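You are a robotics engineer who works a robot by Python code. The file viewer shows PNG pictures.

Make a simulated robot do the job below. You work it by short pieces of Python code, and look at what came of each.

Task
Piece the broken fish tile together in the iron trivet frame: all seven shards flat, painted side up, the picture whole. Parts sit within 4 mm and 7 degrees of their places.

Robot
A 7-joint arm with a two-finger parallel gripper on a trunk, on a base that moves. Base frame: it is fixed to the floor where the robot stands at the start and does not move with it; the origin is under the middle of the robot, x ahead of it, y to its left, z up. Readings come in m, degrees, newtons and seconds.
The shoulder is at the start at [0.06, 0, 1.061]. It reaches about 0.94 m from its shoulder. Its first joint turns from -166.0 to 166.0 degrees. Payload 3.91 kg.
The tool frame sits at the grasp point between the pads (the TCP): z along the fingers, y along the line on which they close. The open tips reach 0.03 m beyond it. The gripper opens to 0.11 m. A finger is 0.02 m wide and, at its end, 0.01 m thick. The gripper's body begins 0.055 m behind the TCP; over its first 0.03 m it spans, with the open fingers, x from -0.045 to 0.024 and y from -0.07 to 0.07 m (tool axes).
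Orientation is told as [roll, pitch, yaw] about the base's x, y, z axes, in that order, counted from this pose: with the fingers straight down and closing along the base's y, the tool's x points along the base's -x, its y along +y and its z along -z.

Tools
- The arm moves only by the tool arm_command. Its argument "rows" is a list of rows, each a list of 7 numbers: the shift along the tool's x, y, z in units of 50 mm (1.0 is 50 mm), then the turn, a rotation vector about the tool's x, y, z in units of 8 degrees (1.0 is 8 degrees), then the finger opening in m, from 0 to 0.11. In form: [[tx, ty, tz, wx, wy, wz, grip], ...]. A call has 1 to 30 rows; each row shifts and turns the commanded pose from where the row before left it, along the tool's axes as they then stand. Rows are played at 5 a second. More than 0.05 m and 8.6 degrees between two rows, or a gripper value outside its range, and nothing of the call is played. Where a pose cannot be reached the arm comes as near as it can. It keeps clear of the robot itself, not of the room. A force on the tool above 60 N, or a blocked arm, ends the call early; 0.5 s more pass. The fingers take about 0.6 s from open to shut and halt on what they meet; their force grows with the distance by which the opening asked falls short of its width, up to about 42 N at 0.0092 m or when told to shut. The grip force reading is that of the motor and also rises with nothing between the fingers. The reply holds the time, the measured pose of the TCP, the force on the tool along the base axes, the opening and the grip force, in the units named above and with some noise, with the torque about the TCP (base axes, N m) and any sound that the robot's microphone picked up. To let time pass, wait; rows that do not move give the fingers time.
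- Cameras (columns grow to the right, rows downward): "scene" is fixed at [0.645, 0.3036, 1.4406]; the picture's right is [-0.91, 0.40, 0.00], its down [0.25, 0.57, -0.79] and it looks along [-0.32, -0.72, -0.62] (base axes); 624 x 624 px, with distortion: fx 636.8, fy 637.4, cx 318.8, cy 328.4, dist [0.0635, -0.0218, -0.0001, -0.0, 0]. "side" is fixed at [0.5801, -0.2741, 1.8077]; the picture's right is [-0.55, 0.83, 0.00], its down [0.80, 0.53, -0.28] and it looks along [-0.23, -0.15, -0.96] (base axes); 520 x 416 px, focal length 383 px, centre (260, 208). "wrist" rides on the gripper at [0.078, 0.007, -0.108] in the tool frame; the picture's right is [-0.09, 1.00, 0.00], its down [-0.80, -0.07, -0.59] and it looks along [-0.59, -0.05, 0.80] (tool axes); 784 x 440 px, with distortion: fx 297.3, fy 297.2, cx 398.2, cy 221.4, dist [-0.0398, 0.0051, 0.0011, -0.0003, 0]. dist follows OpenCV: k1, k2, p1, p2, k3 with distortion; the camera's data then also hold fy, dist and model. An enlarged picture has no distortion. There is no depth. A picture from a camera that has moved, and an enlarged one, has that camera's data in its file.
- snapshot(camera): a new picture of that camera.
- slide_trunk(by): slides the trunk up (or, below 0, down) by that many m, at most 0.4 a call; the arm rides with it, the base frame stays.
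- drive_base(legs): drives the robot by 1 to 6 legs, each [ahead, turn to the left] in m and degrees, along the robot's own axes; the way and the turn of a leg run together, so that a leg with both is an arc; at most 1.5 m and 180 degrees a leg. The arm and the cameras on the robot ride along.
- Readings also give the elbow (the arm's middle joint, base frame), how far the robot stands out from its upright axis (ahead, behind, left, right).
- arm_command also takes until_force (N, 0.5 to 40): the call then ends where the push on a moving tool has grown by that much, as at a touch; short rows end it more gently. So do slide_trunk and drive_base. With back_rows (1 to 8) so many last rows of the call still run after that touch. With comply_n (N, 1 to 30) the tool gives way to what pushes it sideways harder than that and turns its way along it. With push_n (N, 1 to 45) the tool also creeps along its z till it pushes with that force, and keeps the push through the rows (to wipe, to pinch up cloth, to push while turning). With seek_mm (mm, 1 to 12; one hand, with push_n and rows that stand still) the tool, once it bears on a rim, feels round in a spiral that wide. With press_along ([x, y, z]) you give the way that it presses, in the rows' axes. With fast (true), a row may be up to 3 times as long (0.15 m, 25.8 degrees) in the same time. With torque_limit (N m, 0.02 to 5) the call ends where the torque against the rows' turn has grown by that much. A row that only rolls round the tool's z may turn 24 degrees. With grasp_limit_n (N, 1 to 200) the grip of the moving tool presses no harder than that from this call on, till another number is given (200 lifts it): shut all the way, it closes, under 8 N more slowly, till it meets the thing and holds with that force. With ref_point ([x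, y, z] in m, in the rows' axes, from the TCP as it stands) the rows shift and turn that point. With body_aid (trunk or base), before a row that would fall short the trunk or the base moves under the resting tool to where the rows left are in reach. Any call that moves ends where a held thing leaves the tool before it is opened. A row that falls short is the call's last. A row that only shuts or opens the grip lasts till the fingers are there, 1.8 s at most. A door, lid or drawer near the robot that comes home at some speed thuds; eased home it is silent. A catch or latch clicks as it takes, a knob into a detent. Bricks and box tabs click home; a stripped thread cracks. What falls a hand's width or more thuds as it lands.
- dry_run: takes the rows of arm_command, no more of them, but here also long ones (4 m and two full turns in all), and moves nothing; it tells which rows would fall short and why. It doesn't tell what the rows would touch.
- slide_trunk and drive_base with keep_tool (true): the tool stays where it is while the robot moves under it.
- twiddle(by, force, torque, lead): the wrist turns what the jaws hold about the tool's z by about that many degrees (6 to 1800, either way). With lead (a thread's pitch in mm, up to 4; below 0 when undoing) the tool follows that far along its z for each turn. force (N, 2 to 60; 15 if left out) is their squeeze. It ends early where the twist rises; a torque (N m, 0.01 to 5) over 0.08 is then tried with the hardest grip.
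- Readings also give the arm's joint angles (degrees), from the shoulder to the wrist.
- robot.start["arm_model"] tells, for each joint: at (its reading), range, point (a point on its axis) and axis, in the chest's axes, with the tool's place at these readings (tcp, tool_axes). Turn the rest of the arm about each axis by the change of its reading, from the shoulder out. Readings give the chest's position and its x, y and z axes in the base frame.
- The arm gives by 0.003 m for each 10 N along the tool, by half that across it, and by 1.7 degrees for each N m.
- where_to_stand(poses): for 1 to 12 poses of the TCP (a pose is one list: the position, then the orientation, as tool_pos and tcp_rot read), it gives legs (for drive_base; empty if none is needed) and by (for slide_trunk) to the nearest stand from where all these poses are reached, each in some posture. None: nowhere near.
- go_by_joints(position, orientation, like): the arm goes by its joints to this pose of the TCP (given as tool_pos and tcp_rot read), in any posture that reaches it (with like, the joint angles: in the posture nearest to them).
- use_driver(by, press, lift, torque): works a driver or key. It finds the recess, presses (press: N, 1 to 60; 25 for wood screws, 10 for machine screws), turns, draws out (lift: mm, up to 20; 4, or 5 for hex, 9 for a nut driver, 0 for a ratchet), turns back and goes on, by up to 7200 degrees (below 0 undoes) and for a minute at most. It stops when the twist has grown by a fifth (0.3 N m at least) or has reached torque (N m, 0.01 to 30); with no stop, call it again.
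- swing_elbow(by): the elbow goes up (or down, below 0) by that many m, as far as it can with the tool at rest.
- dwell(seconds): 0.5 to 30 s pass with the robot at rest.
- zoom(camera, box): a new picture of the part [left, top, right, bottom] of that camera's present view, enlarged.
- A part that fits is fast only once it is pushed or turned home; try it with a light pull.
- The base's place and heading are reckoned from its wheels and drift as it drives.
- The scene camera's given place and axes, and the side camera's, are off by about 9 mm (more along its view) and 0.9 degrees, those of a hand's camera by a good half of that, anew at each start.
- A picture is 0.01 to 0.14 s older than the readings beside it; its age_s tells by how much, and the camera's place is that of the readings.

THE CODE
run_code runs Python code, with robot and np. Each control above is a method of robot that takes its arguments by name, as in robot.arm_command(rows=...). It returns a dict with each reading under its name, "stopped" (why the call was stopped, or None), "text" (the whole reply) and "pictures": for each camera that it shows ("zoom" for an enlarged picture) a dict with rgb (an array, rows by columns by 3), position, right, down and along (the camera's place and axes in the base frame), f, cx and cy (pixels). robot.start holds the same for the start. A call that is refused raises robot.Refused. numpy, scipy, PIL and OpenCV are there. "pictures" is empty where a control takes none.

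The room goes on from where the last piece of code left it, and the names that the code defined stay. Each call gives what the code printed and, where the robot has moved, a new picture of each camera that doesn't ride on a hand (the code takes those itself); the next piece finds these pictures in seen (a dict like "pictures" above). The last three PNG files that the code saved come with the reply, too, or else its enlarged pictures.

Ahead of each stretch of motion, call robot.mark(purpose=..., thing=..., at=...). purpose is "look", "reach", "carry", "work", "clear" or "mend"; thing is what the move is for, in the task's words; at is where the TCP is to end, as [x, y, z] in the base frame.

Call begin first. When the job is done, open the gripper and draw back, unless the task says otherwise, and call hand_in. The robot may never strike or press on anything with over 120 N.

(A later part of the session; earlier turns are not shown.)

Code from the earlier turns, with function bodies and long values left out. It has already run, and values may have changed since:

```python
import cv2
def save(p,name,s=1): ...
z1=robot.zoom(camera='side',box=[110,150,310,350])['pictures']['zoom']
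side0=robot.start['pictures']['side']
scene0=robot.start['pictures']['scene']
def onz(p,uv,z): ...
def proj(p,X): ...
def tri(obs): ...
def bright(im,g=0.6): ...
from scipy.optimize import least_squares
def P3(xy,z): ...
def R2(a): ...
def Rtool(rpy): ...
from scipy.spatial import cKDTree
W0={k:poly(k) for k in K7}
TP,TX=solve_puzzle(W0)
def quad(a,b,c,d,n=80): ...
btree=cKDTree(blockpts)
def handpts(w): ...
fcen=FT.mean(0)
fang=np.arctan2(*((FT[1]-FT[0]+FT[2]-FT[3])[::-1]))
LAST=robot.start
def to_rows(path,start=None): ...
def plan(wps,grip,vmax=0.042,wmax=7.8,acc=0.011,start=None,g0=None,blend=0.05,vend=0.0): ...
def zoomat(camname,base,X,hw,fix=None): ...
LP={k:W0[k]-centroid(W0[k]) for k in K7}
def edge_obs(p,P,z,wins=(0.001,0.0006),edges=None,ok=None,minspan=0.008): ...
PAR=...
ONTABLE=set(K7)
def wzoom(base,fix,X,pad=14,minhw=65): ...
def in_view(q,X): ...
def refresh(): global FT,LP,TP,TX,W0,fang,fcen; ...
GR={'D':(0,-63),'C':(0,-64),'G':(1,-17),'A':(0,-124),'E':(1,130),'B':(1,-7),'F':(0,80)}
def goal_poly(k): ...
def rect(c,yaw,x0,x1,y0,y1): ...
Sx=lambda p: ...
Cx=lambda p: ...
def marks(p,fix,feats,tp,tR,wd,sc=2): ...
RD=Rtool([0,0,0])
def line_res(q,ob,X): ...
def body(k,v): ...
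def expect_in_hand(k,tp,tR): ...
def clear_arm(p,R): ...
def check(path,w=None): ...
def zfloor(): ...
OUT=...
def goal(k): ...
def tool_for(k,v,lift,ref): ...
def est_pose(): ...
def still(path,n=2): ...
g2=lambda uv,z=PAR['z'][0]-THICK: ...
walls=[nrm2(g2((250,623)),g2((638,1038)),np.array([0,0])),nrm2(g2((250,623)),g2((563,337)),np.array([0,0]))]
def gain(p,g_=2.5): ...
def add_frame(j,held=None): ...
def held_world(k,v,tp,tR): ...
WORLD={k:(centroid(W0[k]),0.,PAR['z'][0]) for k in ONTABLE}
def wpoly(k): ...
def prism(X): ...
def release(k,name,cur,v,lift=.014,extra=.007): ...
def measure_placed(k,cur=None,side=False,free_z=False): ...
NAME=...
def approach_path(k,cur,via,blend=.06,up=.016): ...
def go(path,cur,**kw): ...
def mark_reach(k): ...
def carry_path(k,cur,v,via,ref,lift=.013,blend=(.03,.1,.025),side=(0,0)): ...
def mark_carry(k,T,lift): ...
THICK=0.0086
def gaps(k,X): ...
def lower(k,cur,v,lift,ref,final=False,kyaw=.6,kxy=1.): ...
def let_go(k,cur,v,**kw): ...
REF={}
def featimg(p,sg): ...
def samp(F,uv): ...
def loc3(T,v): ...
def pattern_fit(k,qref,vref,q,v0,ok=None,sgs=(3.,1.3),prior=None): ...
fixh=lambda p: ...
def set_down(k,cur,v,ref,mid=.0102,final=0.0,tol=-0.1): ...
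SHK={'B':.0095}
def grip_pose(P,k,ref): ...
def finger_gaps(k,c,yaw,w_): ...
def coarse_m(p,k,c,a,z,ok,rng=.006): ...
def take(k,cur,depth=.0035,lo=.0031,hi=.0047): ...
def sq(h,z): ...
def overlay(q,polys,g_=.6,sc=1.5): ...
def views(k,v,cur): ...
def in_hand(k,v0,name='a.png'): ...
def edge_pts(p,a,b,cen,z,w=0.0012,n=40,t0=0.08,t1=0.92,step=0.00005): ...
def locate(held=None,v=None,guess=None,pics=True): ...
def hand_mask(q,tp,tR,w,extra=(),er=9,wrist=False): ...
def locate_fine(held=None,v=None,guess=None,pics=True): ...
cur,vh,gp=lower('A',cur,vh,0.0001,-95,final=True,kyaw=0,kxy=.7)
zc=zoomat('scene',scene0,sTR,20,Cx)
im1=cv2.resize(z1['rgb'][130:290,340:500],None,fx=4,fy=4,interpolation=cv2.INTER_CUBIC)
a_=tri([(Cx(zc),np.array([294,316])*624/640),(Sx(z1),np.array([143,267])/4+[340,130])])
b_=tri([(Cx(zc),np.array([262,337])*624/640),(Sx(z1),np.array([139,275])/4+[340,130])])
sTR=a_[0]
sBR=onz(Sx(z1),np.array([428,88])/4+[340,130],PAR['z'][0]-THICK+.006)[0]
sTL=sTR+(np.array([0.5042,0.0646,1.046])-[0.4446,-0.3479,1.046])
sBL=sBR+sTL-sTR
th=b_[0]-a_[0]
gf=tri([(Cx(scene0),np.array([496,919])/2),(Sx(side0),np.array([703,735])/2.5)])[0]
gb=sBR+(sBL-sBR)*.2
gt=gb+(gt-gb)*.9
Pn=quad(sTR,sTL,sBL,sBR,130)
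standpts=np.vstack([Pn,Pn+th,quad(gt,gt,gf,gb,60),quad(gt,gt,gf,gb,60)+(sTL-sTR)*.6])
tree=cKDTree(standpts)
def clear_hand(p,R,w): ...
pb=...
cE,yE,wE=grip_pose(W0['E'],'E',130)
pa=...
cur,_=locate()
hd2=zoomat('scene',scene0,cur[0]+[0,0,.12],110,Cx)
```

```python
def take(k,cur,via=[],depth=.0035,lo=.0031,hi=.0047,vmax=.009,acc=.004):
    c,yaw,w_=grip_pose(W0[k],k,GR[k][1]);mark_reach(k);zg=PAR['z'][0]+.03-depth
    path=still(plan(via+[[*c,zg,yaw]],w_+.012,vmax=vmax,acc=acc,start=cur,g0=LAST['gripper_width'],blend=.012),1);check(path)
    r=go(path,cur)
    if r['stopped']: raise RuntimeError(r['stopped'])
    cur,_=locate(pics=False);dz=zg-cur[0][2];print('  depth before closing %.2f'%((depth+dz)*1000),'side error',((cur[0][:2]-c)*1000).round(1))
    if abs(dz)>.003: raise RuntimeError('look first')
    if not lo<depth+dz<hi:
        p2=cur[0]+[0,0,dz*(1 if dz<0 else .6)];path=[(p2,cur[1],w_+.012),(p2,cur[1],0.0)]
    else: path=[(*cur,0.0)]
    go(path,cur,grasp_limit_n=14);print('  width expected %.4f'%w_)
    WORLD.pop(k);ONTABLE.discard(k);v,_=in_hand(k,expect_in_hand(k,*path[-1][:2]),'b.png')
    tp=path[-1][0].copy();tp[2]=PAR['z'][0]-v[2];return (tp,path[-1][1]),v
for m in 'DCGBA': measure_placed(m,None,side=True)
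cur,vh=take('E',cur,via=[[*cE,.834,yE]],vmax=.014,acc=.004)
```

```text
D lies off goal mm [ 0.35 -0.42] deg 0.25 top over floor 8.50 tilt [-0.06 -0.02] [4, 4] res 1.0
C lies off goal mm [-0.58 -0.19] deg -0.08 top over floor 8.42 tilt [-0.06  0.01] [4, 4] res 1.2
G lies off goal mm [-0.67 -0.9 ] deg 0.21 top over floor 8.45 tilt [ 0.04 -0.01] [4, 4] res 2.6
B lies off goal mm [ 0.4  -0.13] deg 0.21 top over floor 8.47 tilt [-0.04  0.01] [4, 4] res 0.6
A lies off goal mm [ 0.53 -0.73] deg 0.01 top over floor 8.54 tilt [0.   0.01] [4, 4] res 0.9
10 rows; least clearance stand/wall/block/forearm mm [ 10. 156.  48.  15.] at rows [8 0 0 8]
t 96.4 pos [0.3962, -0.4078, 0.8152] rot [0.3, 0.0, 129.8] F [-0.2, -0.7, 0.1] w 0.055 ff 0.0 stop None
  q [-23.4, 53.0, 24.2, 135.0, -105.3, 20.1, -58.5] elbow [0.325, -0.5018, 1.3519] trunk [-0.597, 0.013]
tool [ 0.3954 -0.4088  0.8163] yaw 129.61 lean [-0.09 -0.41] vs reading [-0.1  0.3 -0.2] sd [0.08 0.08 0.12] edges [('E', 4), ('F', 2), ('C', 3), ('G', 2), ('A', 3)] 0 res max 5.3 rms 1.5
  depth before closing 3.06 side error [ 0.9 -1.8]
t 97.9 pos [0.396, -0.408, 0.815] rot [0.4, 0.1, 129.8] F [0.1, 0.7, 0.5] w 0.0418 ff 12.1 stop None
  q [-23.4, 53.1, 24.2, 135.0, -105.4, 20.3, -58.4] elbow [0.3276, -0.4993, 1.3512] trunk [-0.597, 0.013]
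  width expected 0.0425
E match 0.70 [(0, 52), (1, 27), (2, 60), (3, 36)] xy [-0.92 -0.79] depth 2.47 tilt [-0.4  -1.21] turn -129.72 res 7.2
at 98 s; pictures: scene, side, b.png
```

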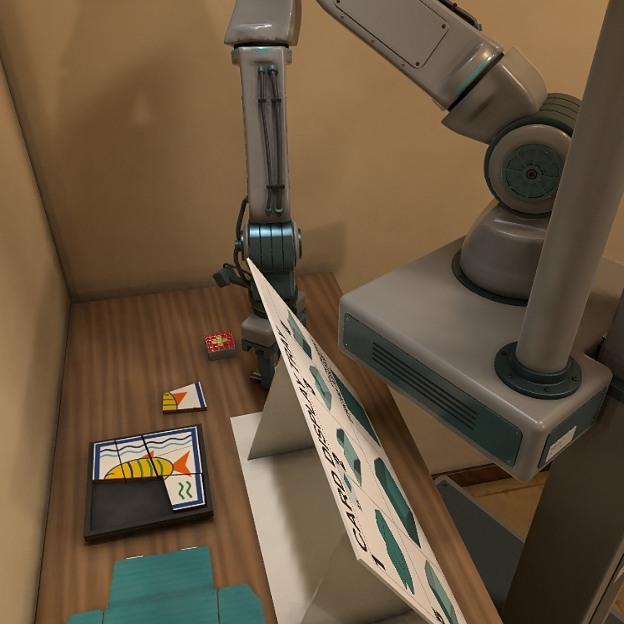

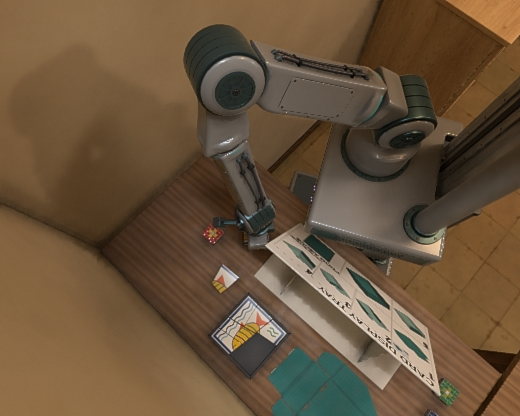

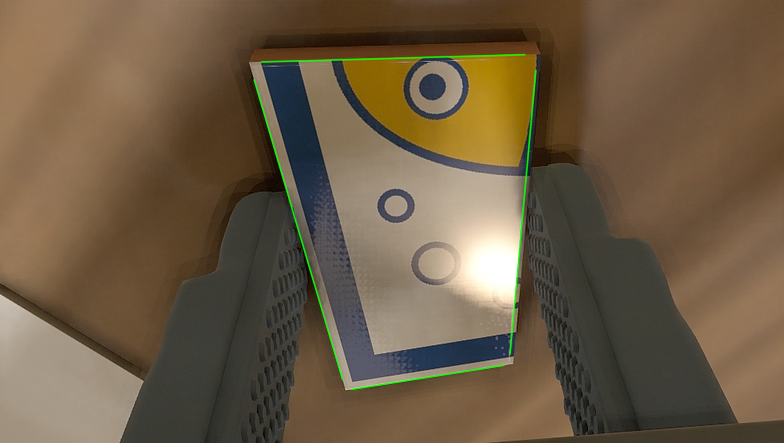

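```python
cur2,_=locate(pics=False);print('depth from the table: %.2f'%((PAR['z'][0]+.03-cur2[0][2])*1000))
qr,vr=REF['E'];X=body('E',vr);flat=onz(qr,proj(qr,X),vr[2])[:,:2]
ob=edge_obs(qr,flat,vr[2],wins=(.0008,.0005),edges=[0,2,3])
Rrel=(RD@cur2[1].T);up=Rrel@[0,0,1.];tilt=np.array([-up[1],up[0]]);print('tilt expected',np.degrees(tilt))
zz_=PAR['z'][0]-cur2[0][2]
for zsig in (.002,.00015):
    so=least_squares(lambda v:np.r_[line_res(qr,ob,body('E',v))/.00004,(v[3:5]-tilt)/.002,(v[2]-zz_)/zsig],vr,x_scale=.001);v=so.x
    print((v[:2]*1000).round(2),'depth',(v[2]+.03)*1000,np.degrees(v[3:]).round(2),so.fun.round(1))
save(overlay(qr,[(body('E',v),(255,0,255))],g_=.8,sc=2),'b.png')
```

```text
no rough match
tool [ 0.3957 -0.408   0.8152] yaw 129.72 lean [-0.22 -0.29] vs reading [ 0.3 -0.4 -0.3] sd [0.16 0.16 0.36] edges [('F', 2), ('C', 3), ('G', 3), ('A', 2)] 0 res max 3.6 rms 0.8
depth from the table: 4.12
tilt expected [-0.35098136 -0.08581484]
[-1.64 -0.38] depth 4.116643457841517 [-3.6000e-01 -9.0000e-02 -1.2966e+02] [-0.1  0.1  0.2 -0.2  0.  -0.  -0.1 -0.  -0. ]
[-1.64 -0.38] depth 4.1167125577674275 [-3.6000e-01 -9.0000e-02 -1.2966e+02] [-0.1  0.1  0.2 -0.2  0.  -0.  -0.1 -0.  -0. ]
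at 98 s; pictures: b.png
```

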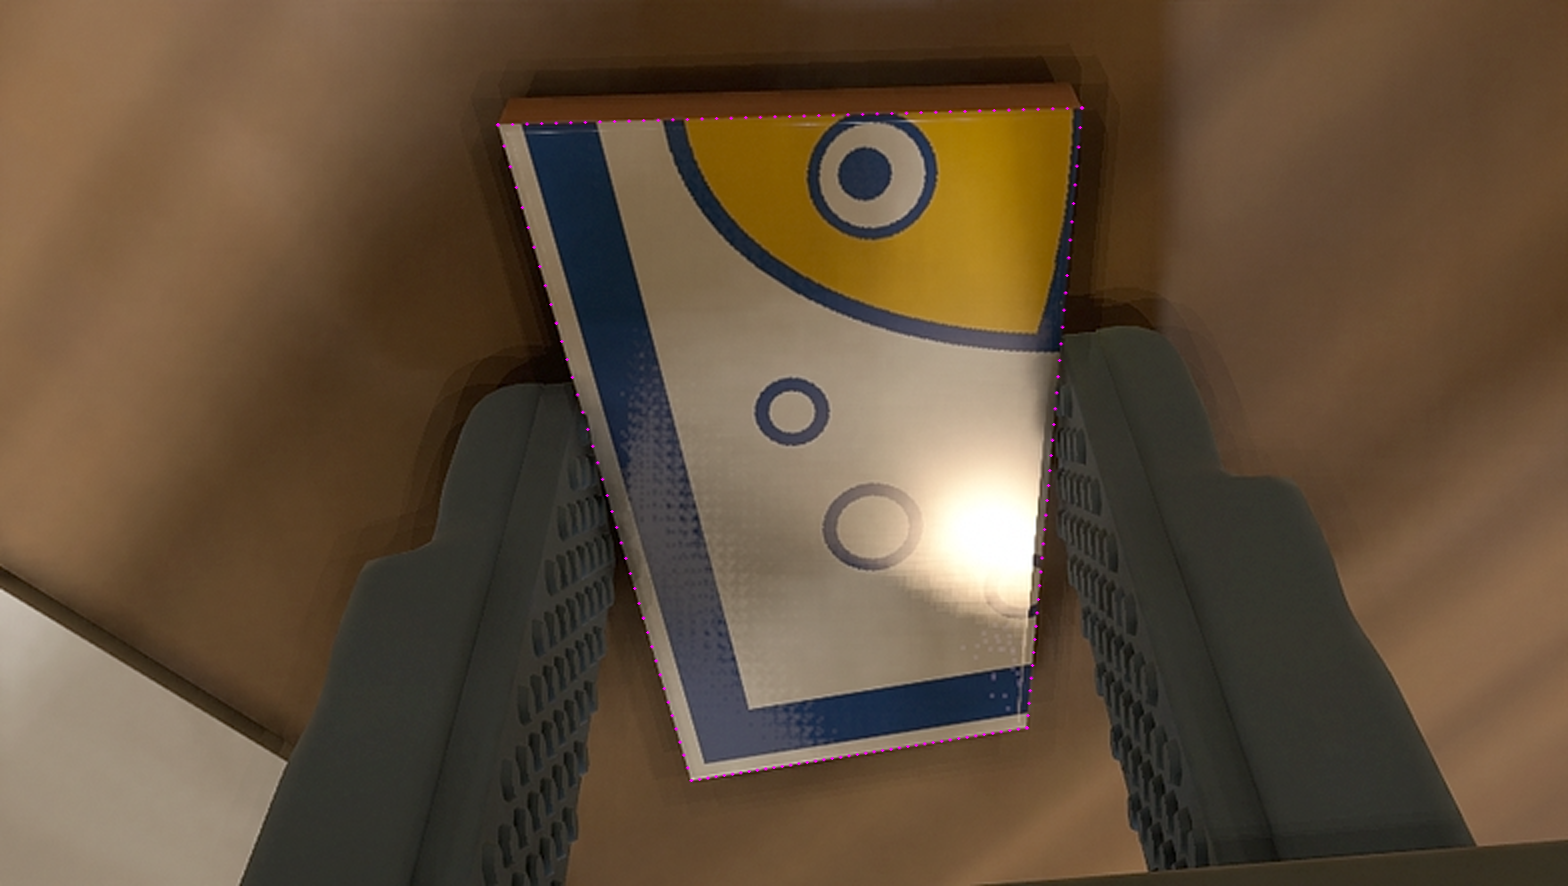

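```python
REF['E']=(qr,v);vh=v;cur=cur2;OUT['E']=(0.0,-.0002)
T=tool_for('E',vh,.015,75);tp=cur[0]
path=still(plan([[tp[0]+.002,tp[1]-.006,.84,yE],[.44,-.455,.872,yE-3],[.60,-.42,.878,95],[T[0]-.004,T[1]-.005,.872,T[3]],T],0.0,start=cur,blend=[.012,.03,.09,.025],acc=.009),2);check(path,.042);print(T,robot.dry_run(rows=to_rows(path,cur))['text'])
print([round(clear_hand(p,R,.042)[0]*1000) for p,R,g_ in path])
mark_carry('E',T,.015);go(path,cur)
cur,vh=locate('E',vh);print(gaps('E',held_world('E',vh,*cur)))
```

```text
17 rows; least clearance stand/wall/block/forearm mm [11. 17. 37. 16.] at rows [ 0 14  3  0]
[ 0.66866717 -0.25742559  0.84615565 74.59900009] every row is in reach
[11, 15, 25, 40, 46, 52, 69, 88, 107, 122, 127, 133, 136, 137, 137, 137, 137]
t 101.4 pos [0.6691, -0.2578, 0.848] rot [0.0, -0.3, 74.7] F [0.6, 0.5, 0.1] w 0.0418 ff 11.2 stop None
  q [-54.2, 61.4, 28.7, 90.3, -41.3, 39.2, -45.1] elbow [0.4438, -0.3601, 1.3041] trunk [-0.597, 0.013]
E in hand, change mm [-0.05 -0.04 -0.23] deg [ 0.31 -0.17 -0.09] misfit 0.26
  largest shift in the picture 0.28 mm
tool [ 0.6665 -0.2586  0.8478] yaw 74.58 lean [0.04 0.22] vs reading [-1.6  0.2 -0.2] sd [0.06 0.06 0.07] edges [('D', 3), ('C', 2), ('G', 4), ('B', 3), ('A', 4), ('T', 1), ('T', 1), ('T', 1)] 4 res max 3.0 rms 0.8
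  shard off goal mm [-2.1  -1.11] deg -0.02 bottom over floor [16.6 16.4 16.7 17. ]
{'rim': 2.39, 'D': 0.11, 'B': -0.35}
at 101 s; pictures: scene, side, a.png
```

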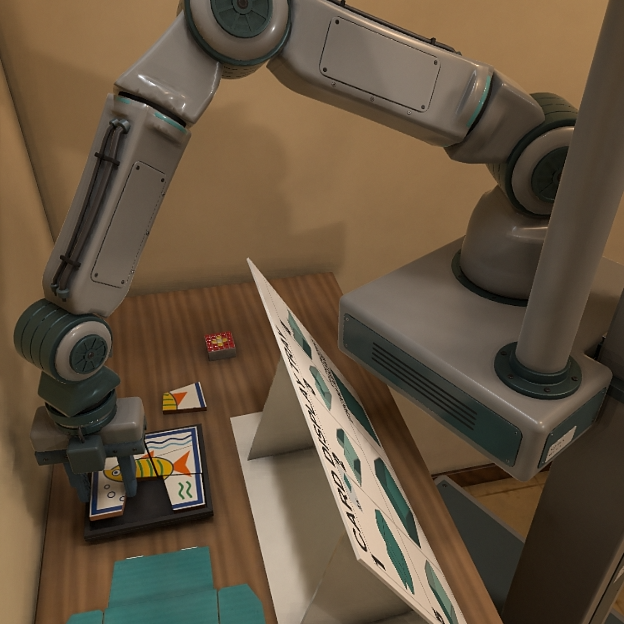

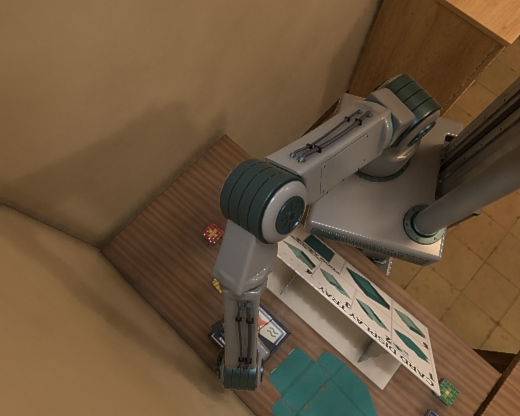

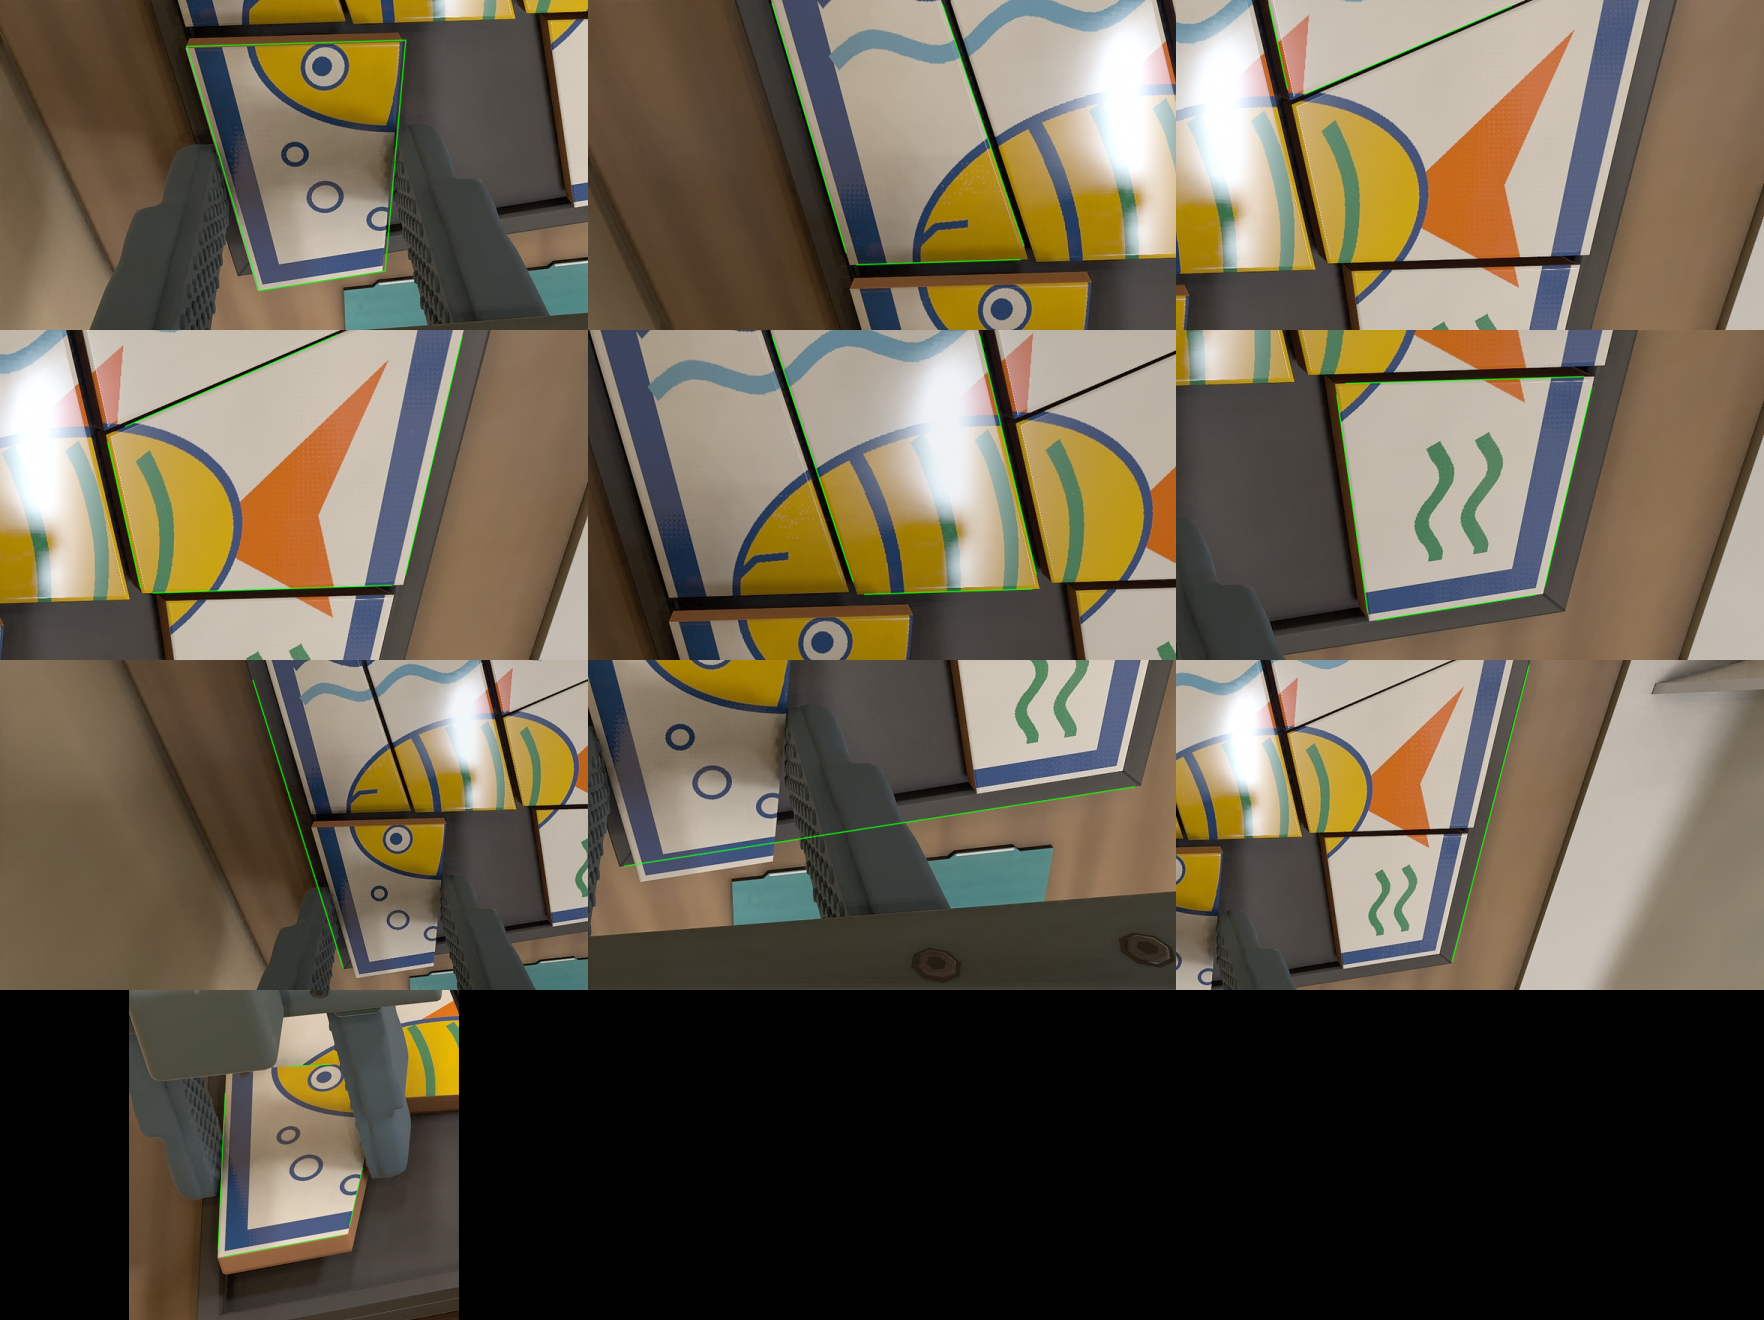

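```python
base=robot.snapshot(camera='wrist')['pictures']['wrist'];qn=fixh(wzoom(base,fixh,body('E',vh),pad=18));X=body('E',vh);flat=onz(qn,proj(qn,X),vh[2])[:,:2]
ob=edge_obs(qn,flat,vh[2],wins=(.0007,.0005));print([(o[0],o[2]) for o in ob],(line_res(qn,ob,X)*1000).round(2))
save(overlay(qn,[(X,(255,0,255))],g_=.8,sc=1.5),'b.png');REF['E']=(qn,vh)
cur,vh,gp=lower('E',cur,vh,.0106,75,kyaw=0,kxy=.9)
```

```text
[(0, 58), (1, 37), (2, 60), (3, 54)] [-0.11 -0.12  0.07  0.04  0.15  0.17  0.07  0.  ]
t 102.3 pos [0.6699, -0.257, 0.8405] rot [0.0, -0.3, 74.7] F [0.6, -0.3, -0.4] w 0.0418 ff 11.6 stop None
  q [-54.6, 62.3, 28.4, 89.5, -41.4, 39.0, -45.1] elbow [0.4459, -0.3561, 1.3004] trunk [-0.597, 0.013]
E in hand, change mm [ 0.01  0.   -0.01] deg [0.   0.01 0.  ] misfit 0.03
  largest shift in the picture 0.01 mm
tool [ 0.6687 -0.2574  0.8412] yaw 74.59 lean [-0.01  0.26] vs reading [-2.4  0.6  0.2] sd [0.05 0.05 0.07] edges [('D', 3), ('G', 4), ('B', 3), ('A', 4), ('T', 1), ('T', 1), ('T', 1)] 4 res max 2.6 rms 0.7
  shard off goal mm [0.03 0.12] deg -0.01 bottom over floor [ 9.9  9.7 10.1 10.3]
  gaps {'rim': 0.72, 'D': 1.98, 'B': 1.53}
at 102 s; pictures: scene, side, b.png, a.png
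```

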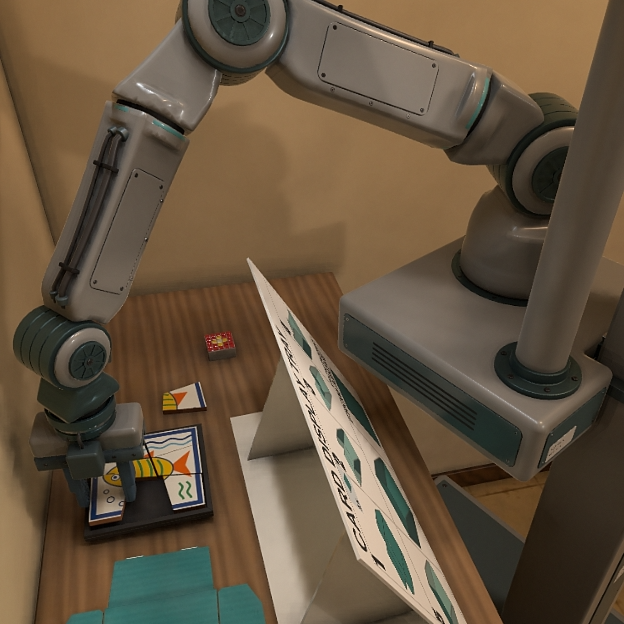

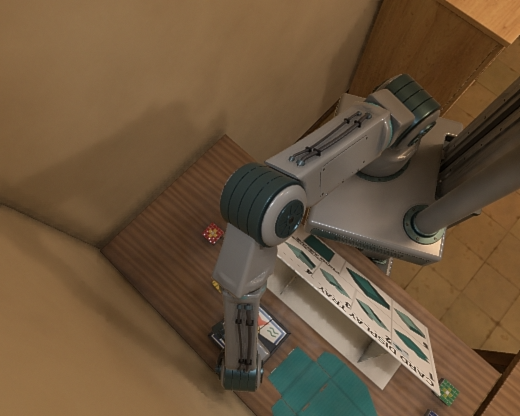

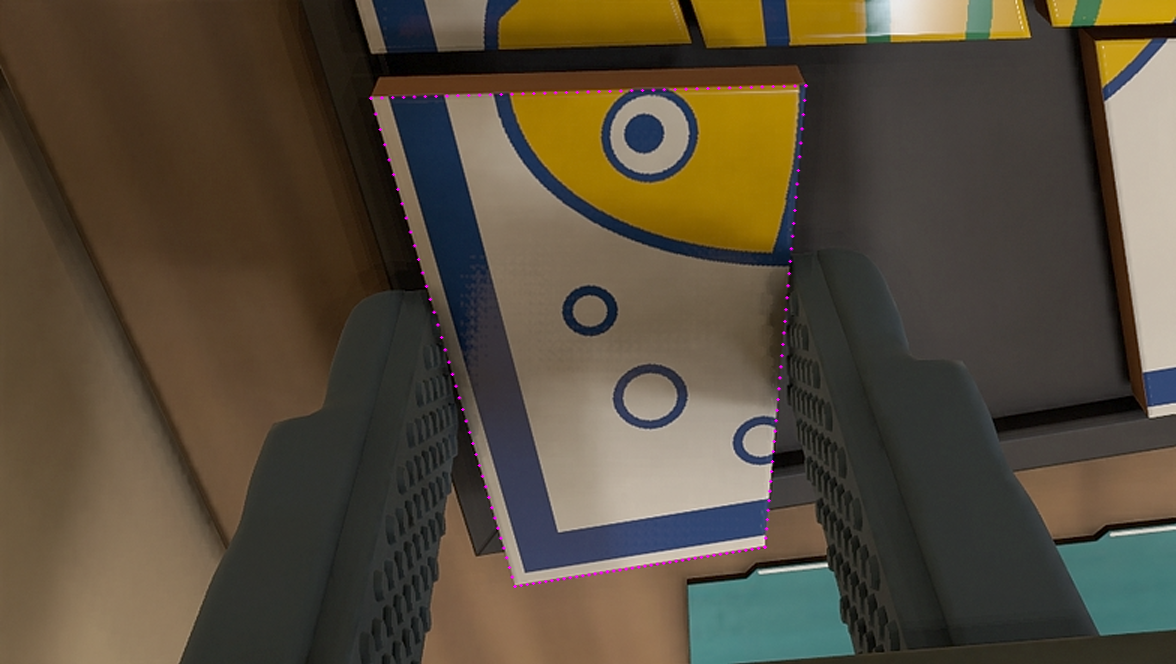

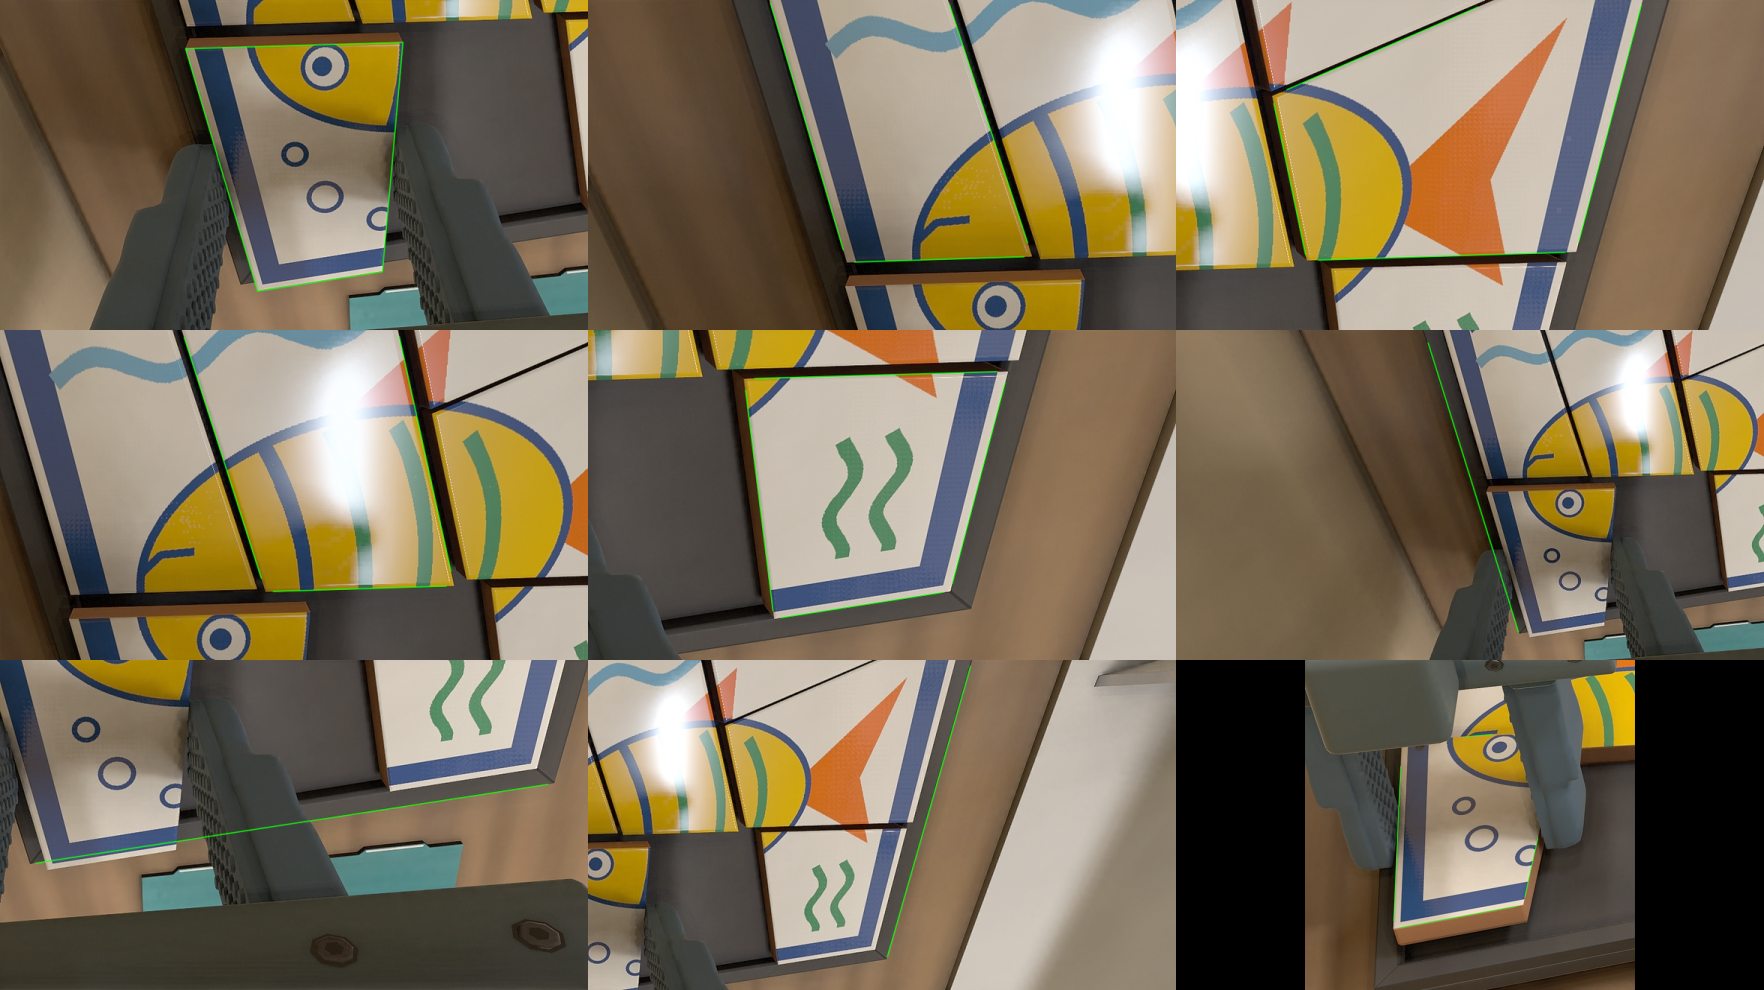

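```python
cur,vh,gp=lower('E',cur,vh,.0003,75,final=True,kyaw=0,kxy=.7)
```

```text
t 103.8 pos [0.6697, -0.2568, 0.8311] rot [0.0, -0.2, 74.7] F [-0.4, -0.4, 0.0] w 0.0418 ff 12.0 stop None
  q [-55.0, 63.4, 27.8, 89.0, -41.8, 38.3, -44.7] elbow [0.45, -0.355, 1.2921] trunk [-0.597, 0.013]
E in hand, change mm [-0.02  0.   -0.03] deg [ 0.05  0.37 -0.  ] misfit 0.04
  largest shift in the picture 0.17 mm
tool [ 0.6685 -0.2566  0.8314] yaw 74.58 lean [0.01 0.21] vs reading [-1.7  0.5 -0.5] sd [0.05 0.06 0.08] edges [('D', 2), ('G', 4), ('B', 3), ('A', 4), ('T', 1), ('T', 1)] 4 res max 2.6 rms 0.7
  shard off goal mm [-0.12  0.94] deg -0.01 bottom over floor [0.2 0.  0.4 0.6]
  gaps {'rim': 0.02, 'D': 2.7, 'B': 2.25}
at 104 s; pictures: scene, side, a.png
```

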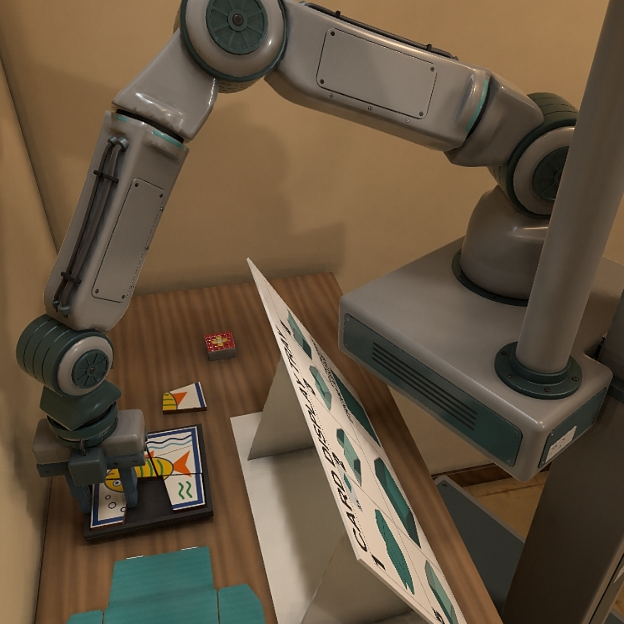

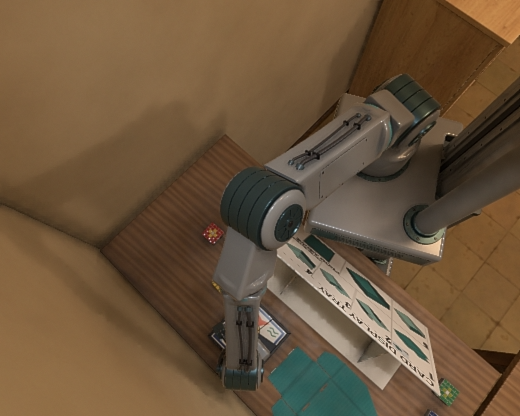

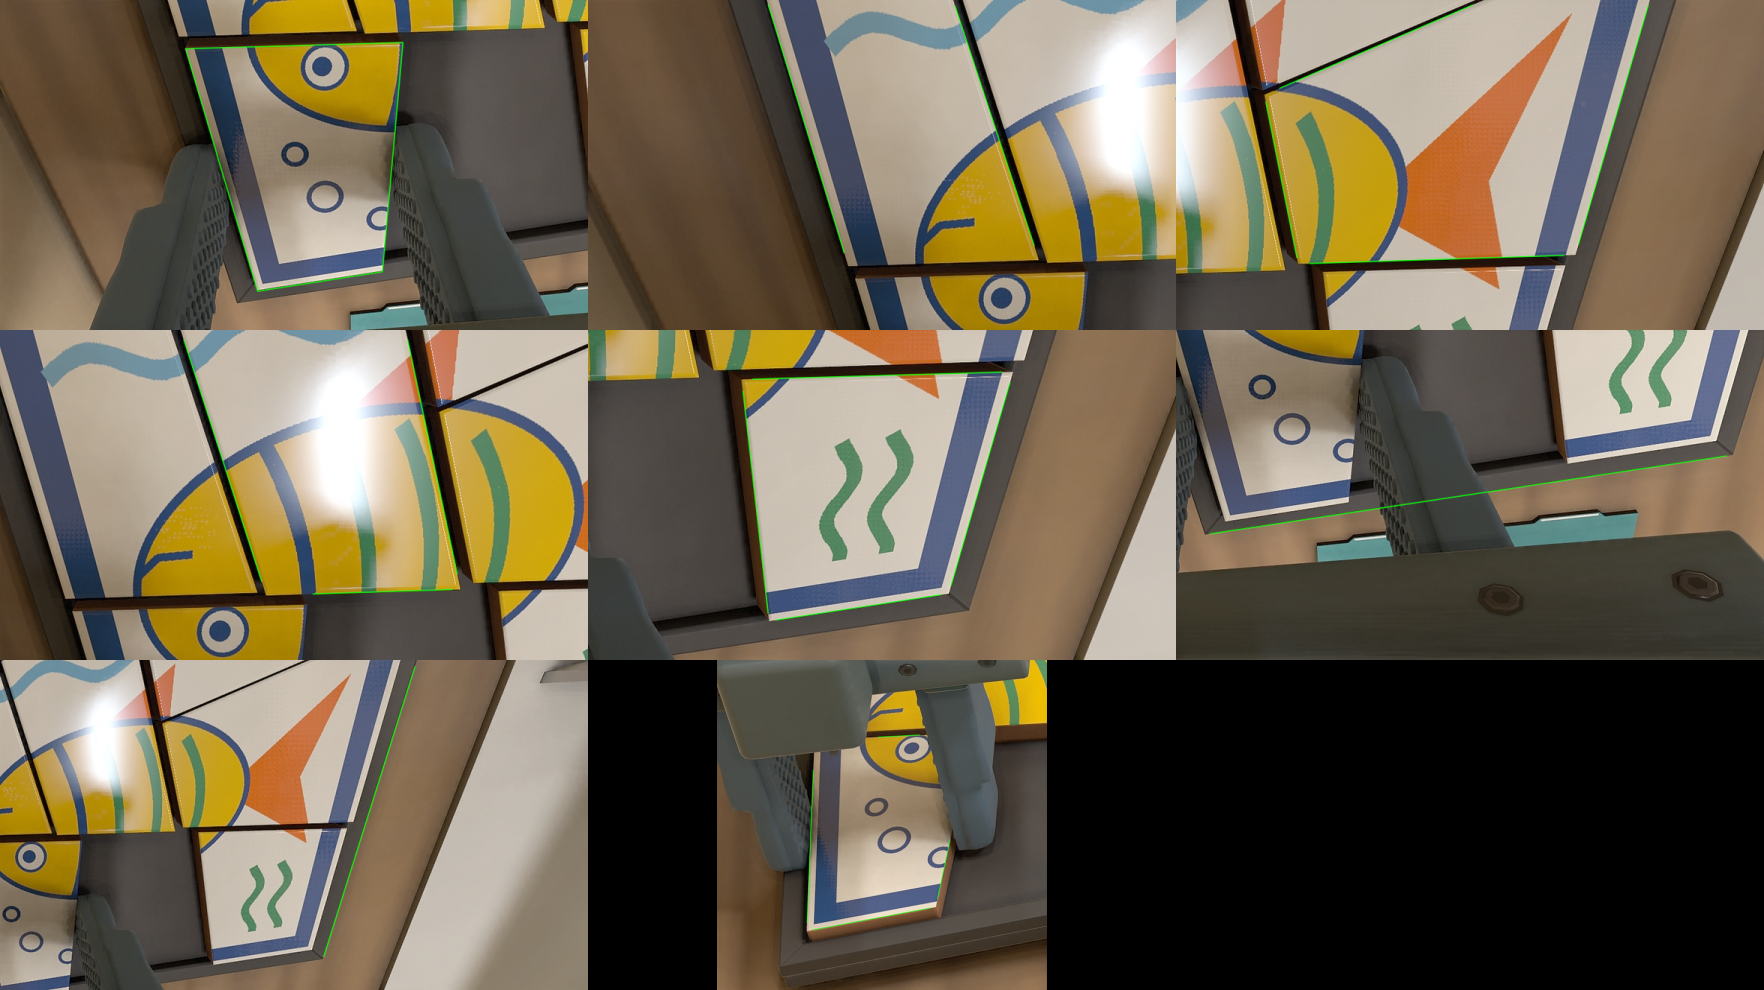

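```python
cur=let_go('E',cur,vh)
from scipy.optimize import minimize
def best_F():
    a=fang+np.pi/2
    def gp_(x):
        P=LP['F']@R2(TX['F'][2]+a).T+fcen+R2(a)@(TX['F'][:2]+x/1000);return gaps('F',P3(P,0))
    G_=[(min(gp_(np.array([u,v])).values()),u,v) for u in np.arange(-1,1.01,.1) for v in np.arange(-1.5,1.51,.1)];m,u,v=max(G_);print('F best',round(u,2),round(v,2),gp_(np.array([u,v])));return u/1000,v/1000
OUT['F']=best_F()
cF,yF,wF=grip_pose(W0['F'],'F',80);print(cF,yF,wF)
path=approach_path('F',cur,[[.66,-.268,.868,75]],blend=[.02,.025]);print(robot.dry_run(rows=to_rows(path,cur))['text'])
```

```text
t 105.2 pos [0.67, -0.2571, 0.8458] rot [0.0, -0.2, 74.7] F [0.8, -0.1, -0.3] w 0.049 ff 0.1 stop None
  q [-54.5, 61.9, 28.6, 89.5, -41.2, 39.4, -45.2] elbow [0.4448, -0.3597, 1.3011] trunk [-0.597, 0.013]
tool [ 0.6694 -0.2571  0.8454] yaw 74.56 lean [0.07 0.25] vs reading [-0.6  0.1  0.6] sd [0.06 0.08 0.13] edges [('D', 3), ('G', 4), ('B', 3), ('A', 4), ('T', 1), ('T', 1), ('T', 1)] 0 res max 2.6 rms 0.6
E lies off goal mm [0.04 0.84] deg -0.10 top over floor 8.59 tilt [-0.15 -0.09] [4, 4] res 1.6
E lies off goal mm [0.06 0.81] deg -0.10 top over floor 8.61 tilt [-0.05 -0.01] [4, 4] res 1.1
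  gaps {'rim': 0.12, 'D': 2.6, 'B': 2.2}
F best -0.2 -0.1 {'rim': 1.11, 'G': 2.48, 'B': 1.25, 'A': 1.12, 'E': 1.12}
[ 0.53912904 -0.42184849] 79.80309101077117 0.05838567693676274
11 rows; least clearance stand/wall/block/forearm mm [60. 18. 65. 48.] at rows [9 0 9 9]
every row is in reach
at 105 s; pictures: scene, side, b.png
```

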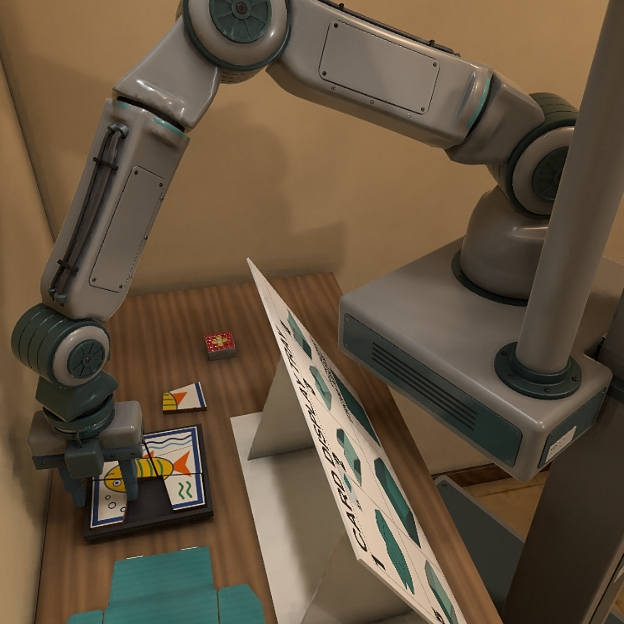

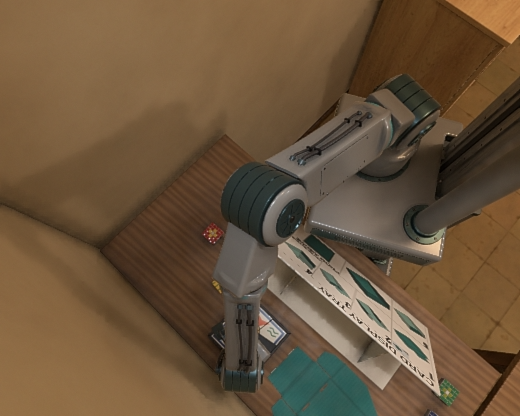

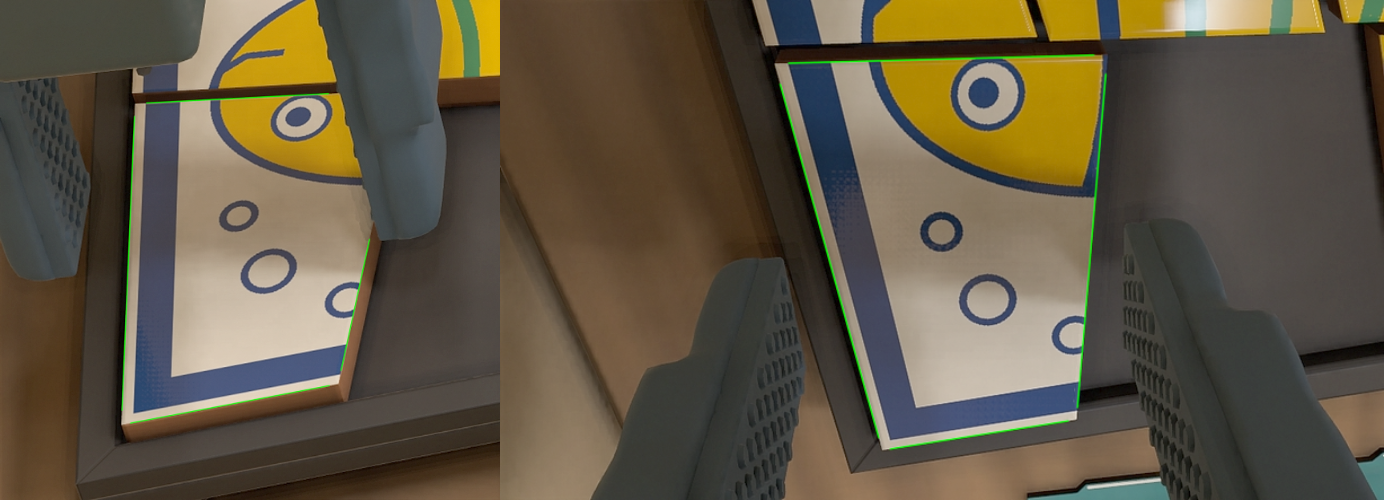

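```python
mark_reach('F');r=go(path,cur)
cur,_=locate()
for m in 'DCGBAE': measure_placed(m,None,side=True)
OUT['F']=best_F()
cur,vh=take('F',cur,depth=.0033,lo=.0029,hi=.0044)
cur2,_=locate(pics=False);print('depth from the table: %.2f'%((PAR['z'][0]+.03-cur2[0][2])*1000))
```

```text
t 108.1 pos [0.5397, -0.4218, 0.8335] rot [-0.2, -0.1, 79.8] F [-0.4, -0.4, -0.2] w 0.077 ff 0.0 stop None
  q [-34.3, 54.1, 23.2, 111.5, -50.0, 24.6, -57.6] elbow [0.3714, -0.4563, 1.346] trunk [-0.597, 0.013]
tool [ 0.539  -0.4208  0.8345] yaw 79.60 lean [ 0.29 -0.06] vs reading [-0.5  1.5 -1.1] sd [0.09 0.1  0.17] edges [('F', 4)] 0 res max 1.1 rms 0.4
D lies off goal mm [ 0.35 -0.41] deg 0.25 top over floor 8.50 tilt [-0.06 -0.02] [4, 4] res 1.0
C lies off goal mm [-0.58 -0.19] deg -0.08 top over floor 8.42 tilt [-0.06  0.02] [4, 4] res 1.2
G lies off goal mm [-0.67 -0.9 ] deg 0.21 top over floor 8.44 tilt [ 0.04 -0.01] [4, 4] res 2.7
B lies off goal mm [ 0.4  -0.13] deg 0.21 top over floor 8.47 tilt [-0.04  0.01] [4, 4] res 0.6
A lies off goal mm [ 0.53 -0.73] deg 0.01 top over floor 8.54 tilt [0.01 0.01] [4, 4] res 0.9
E lies off goal mm [0.05 0.81] deg -0.08 top over floor 8.58 tilt [-0.08 -0.01] [4, 4] res 4.1
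F best -0.2 -0.1 {'rim': 1.11, 'G': 2.48, 'B': 1.24, 'A': 1.12, 'E': 1.11}
6 rows; least clearance stand/wall/block/forearm mm [ 59. 115.  64.  42.] at rows [0 4 4 4]
t 109.5 pos [0.5404, -0.4214, 0.8164] rot [0.3, -0.1, 80.2] F [-0.5, 0.2, 0.1] w 0.0711 ff 0.0 stop None
  q [-35.1, 56.5, 22.1, 110.2, -50.9, 23.9, -57.5] elbow [0.3792, -0.4608, 1.332] trunk [-0.597, 0.013]
tool [ 0.5387 -0.4211  0.8172] yaw 80.04 lean [-0.21  0.07] vs reading [-2.3  0.3  1.5] sd [0.07 0.09 0.16] edges [('F', 4)] 0 res max 1.5 rms 0.6
  depth before closing 2.16 side error [-0.4  0.8]
t 111.2 pos [0.5413, -0.424, 0.8166] rot [0.3, -0.1, 80.2] F [-0.6, 0.1, 0.1] w 0.0576 ff 11.4 stop None
  q [-35.0, 56.6, 22.1, 110.0, -50.9, 24.0, -57.6] elbow [0.3792, -0.4591, 1.3323] trunk [-0.597, 0.013]
  width expected 0.0584
F match 0.79 [(0, 17), (1, 60), (2, 24), (3, 53)] xy [7.18 2.07] depth 2.65 tilt [-0.08  0.15] turn -79.97 res 0.3
no rough match
tool [ 0.5402 -0.4215  0.8175] yaw 80.03 lean [-0.18  0.17] vs reading [0. 0. 0.] sd [3. 3. 1.] edges [] 0 res max 0.0 rms 0.0
depth from the table: 1.86
at 111 s; pictures: scene, side, a.png, b.png
```

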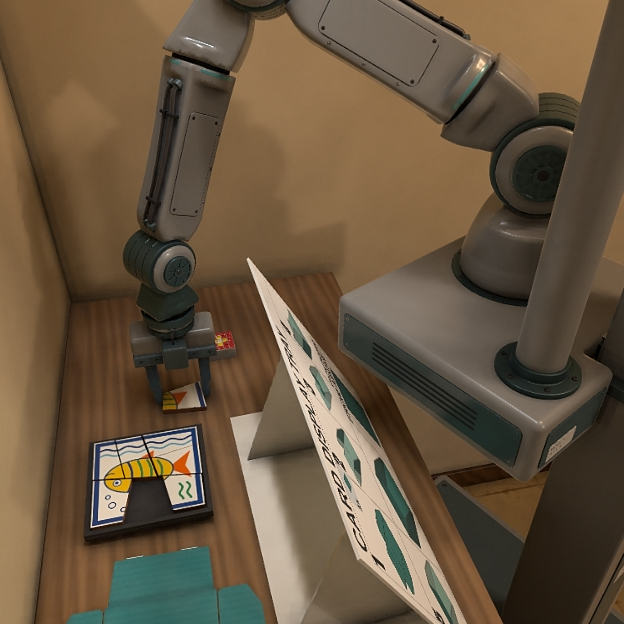

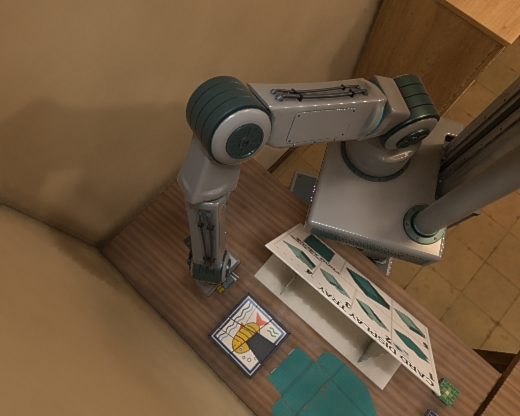

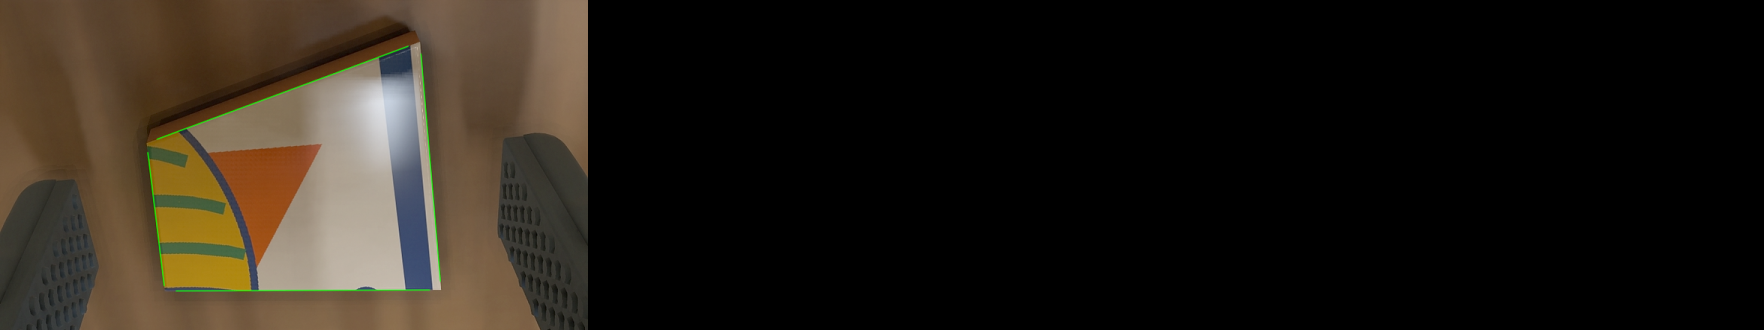

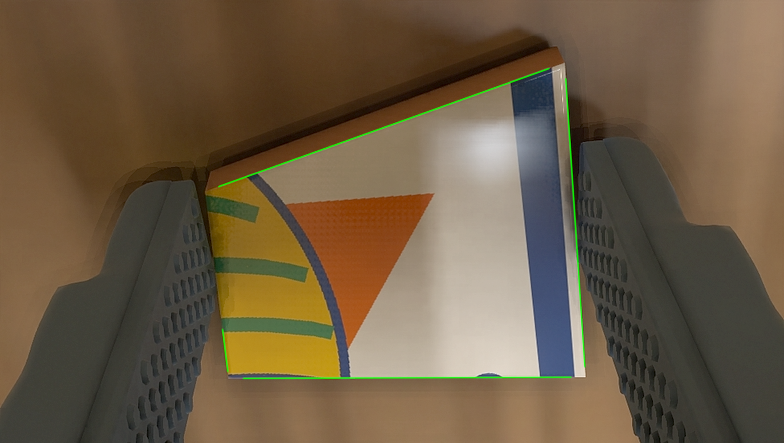

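```python
T=tool_for('F',vh,.015,-15);mark_carry('F',T,.012)
tp,tR=cur;path=[(tp+[0,0,d],tR,0.0) for d in (.002,.006,.011)];go(path,cur)
v2,_=in_hand('F',vh);cur=path[-1][:2]
base=robot.snapshot(camera='wrist')['pictures']['wrist'];qn=fixh(wzoom(base,fixh,body('F',vh),pad=18));save(overlay(qn,[(body('F',vh),(255,0,255))],g_=.8,sc=1.5),'b.png')
path=still(plan([[tp[0]+.008,tp[1],.862,76],[.605,-.36,.87,35],[T[0],T[1]-.004,.868,T[3]],T],0.0,start=cur,blend=[.02,.06,.02],acc=.008),2);check(path,.058);print(T,robot.dry_run(rows=to_rows(path,cur))['text'])
```

```text
t 112.2 pos [0.5404, -0.4214, 0.8283] rot [0.3, -0.1, 80.2] F [-0.1, -0.3, -1.4] w 0.0576 ff 11.8 stop None
  q [-34.4, 55.3, 23.1, 110.7, -50.2, 24.9, -58.1] elbow [0.3728, -0.4591, 1.3414] trunk [-0.597, 0.013]
F in hand, change mm [-0.   -0.01  0.  ] deg [ 0.01  0.01 -0.01] misfit 0.06
  largest shift in the picture 0.01 mm
20 rows; least clearance stand/wall/block/forearm mm [47. 65. 67. 48.] at rows [12  8  0  0]
[  0.61862924  -0.2443844    0.84762498 -14.80741303] every row is in reach
at 112 s; pictures: scene, side, b.png
```

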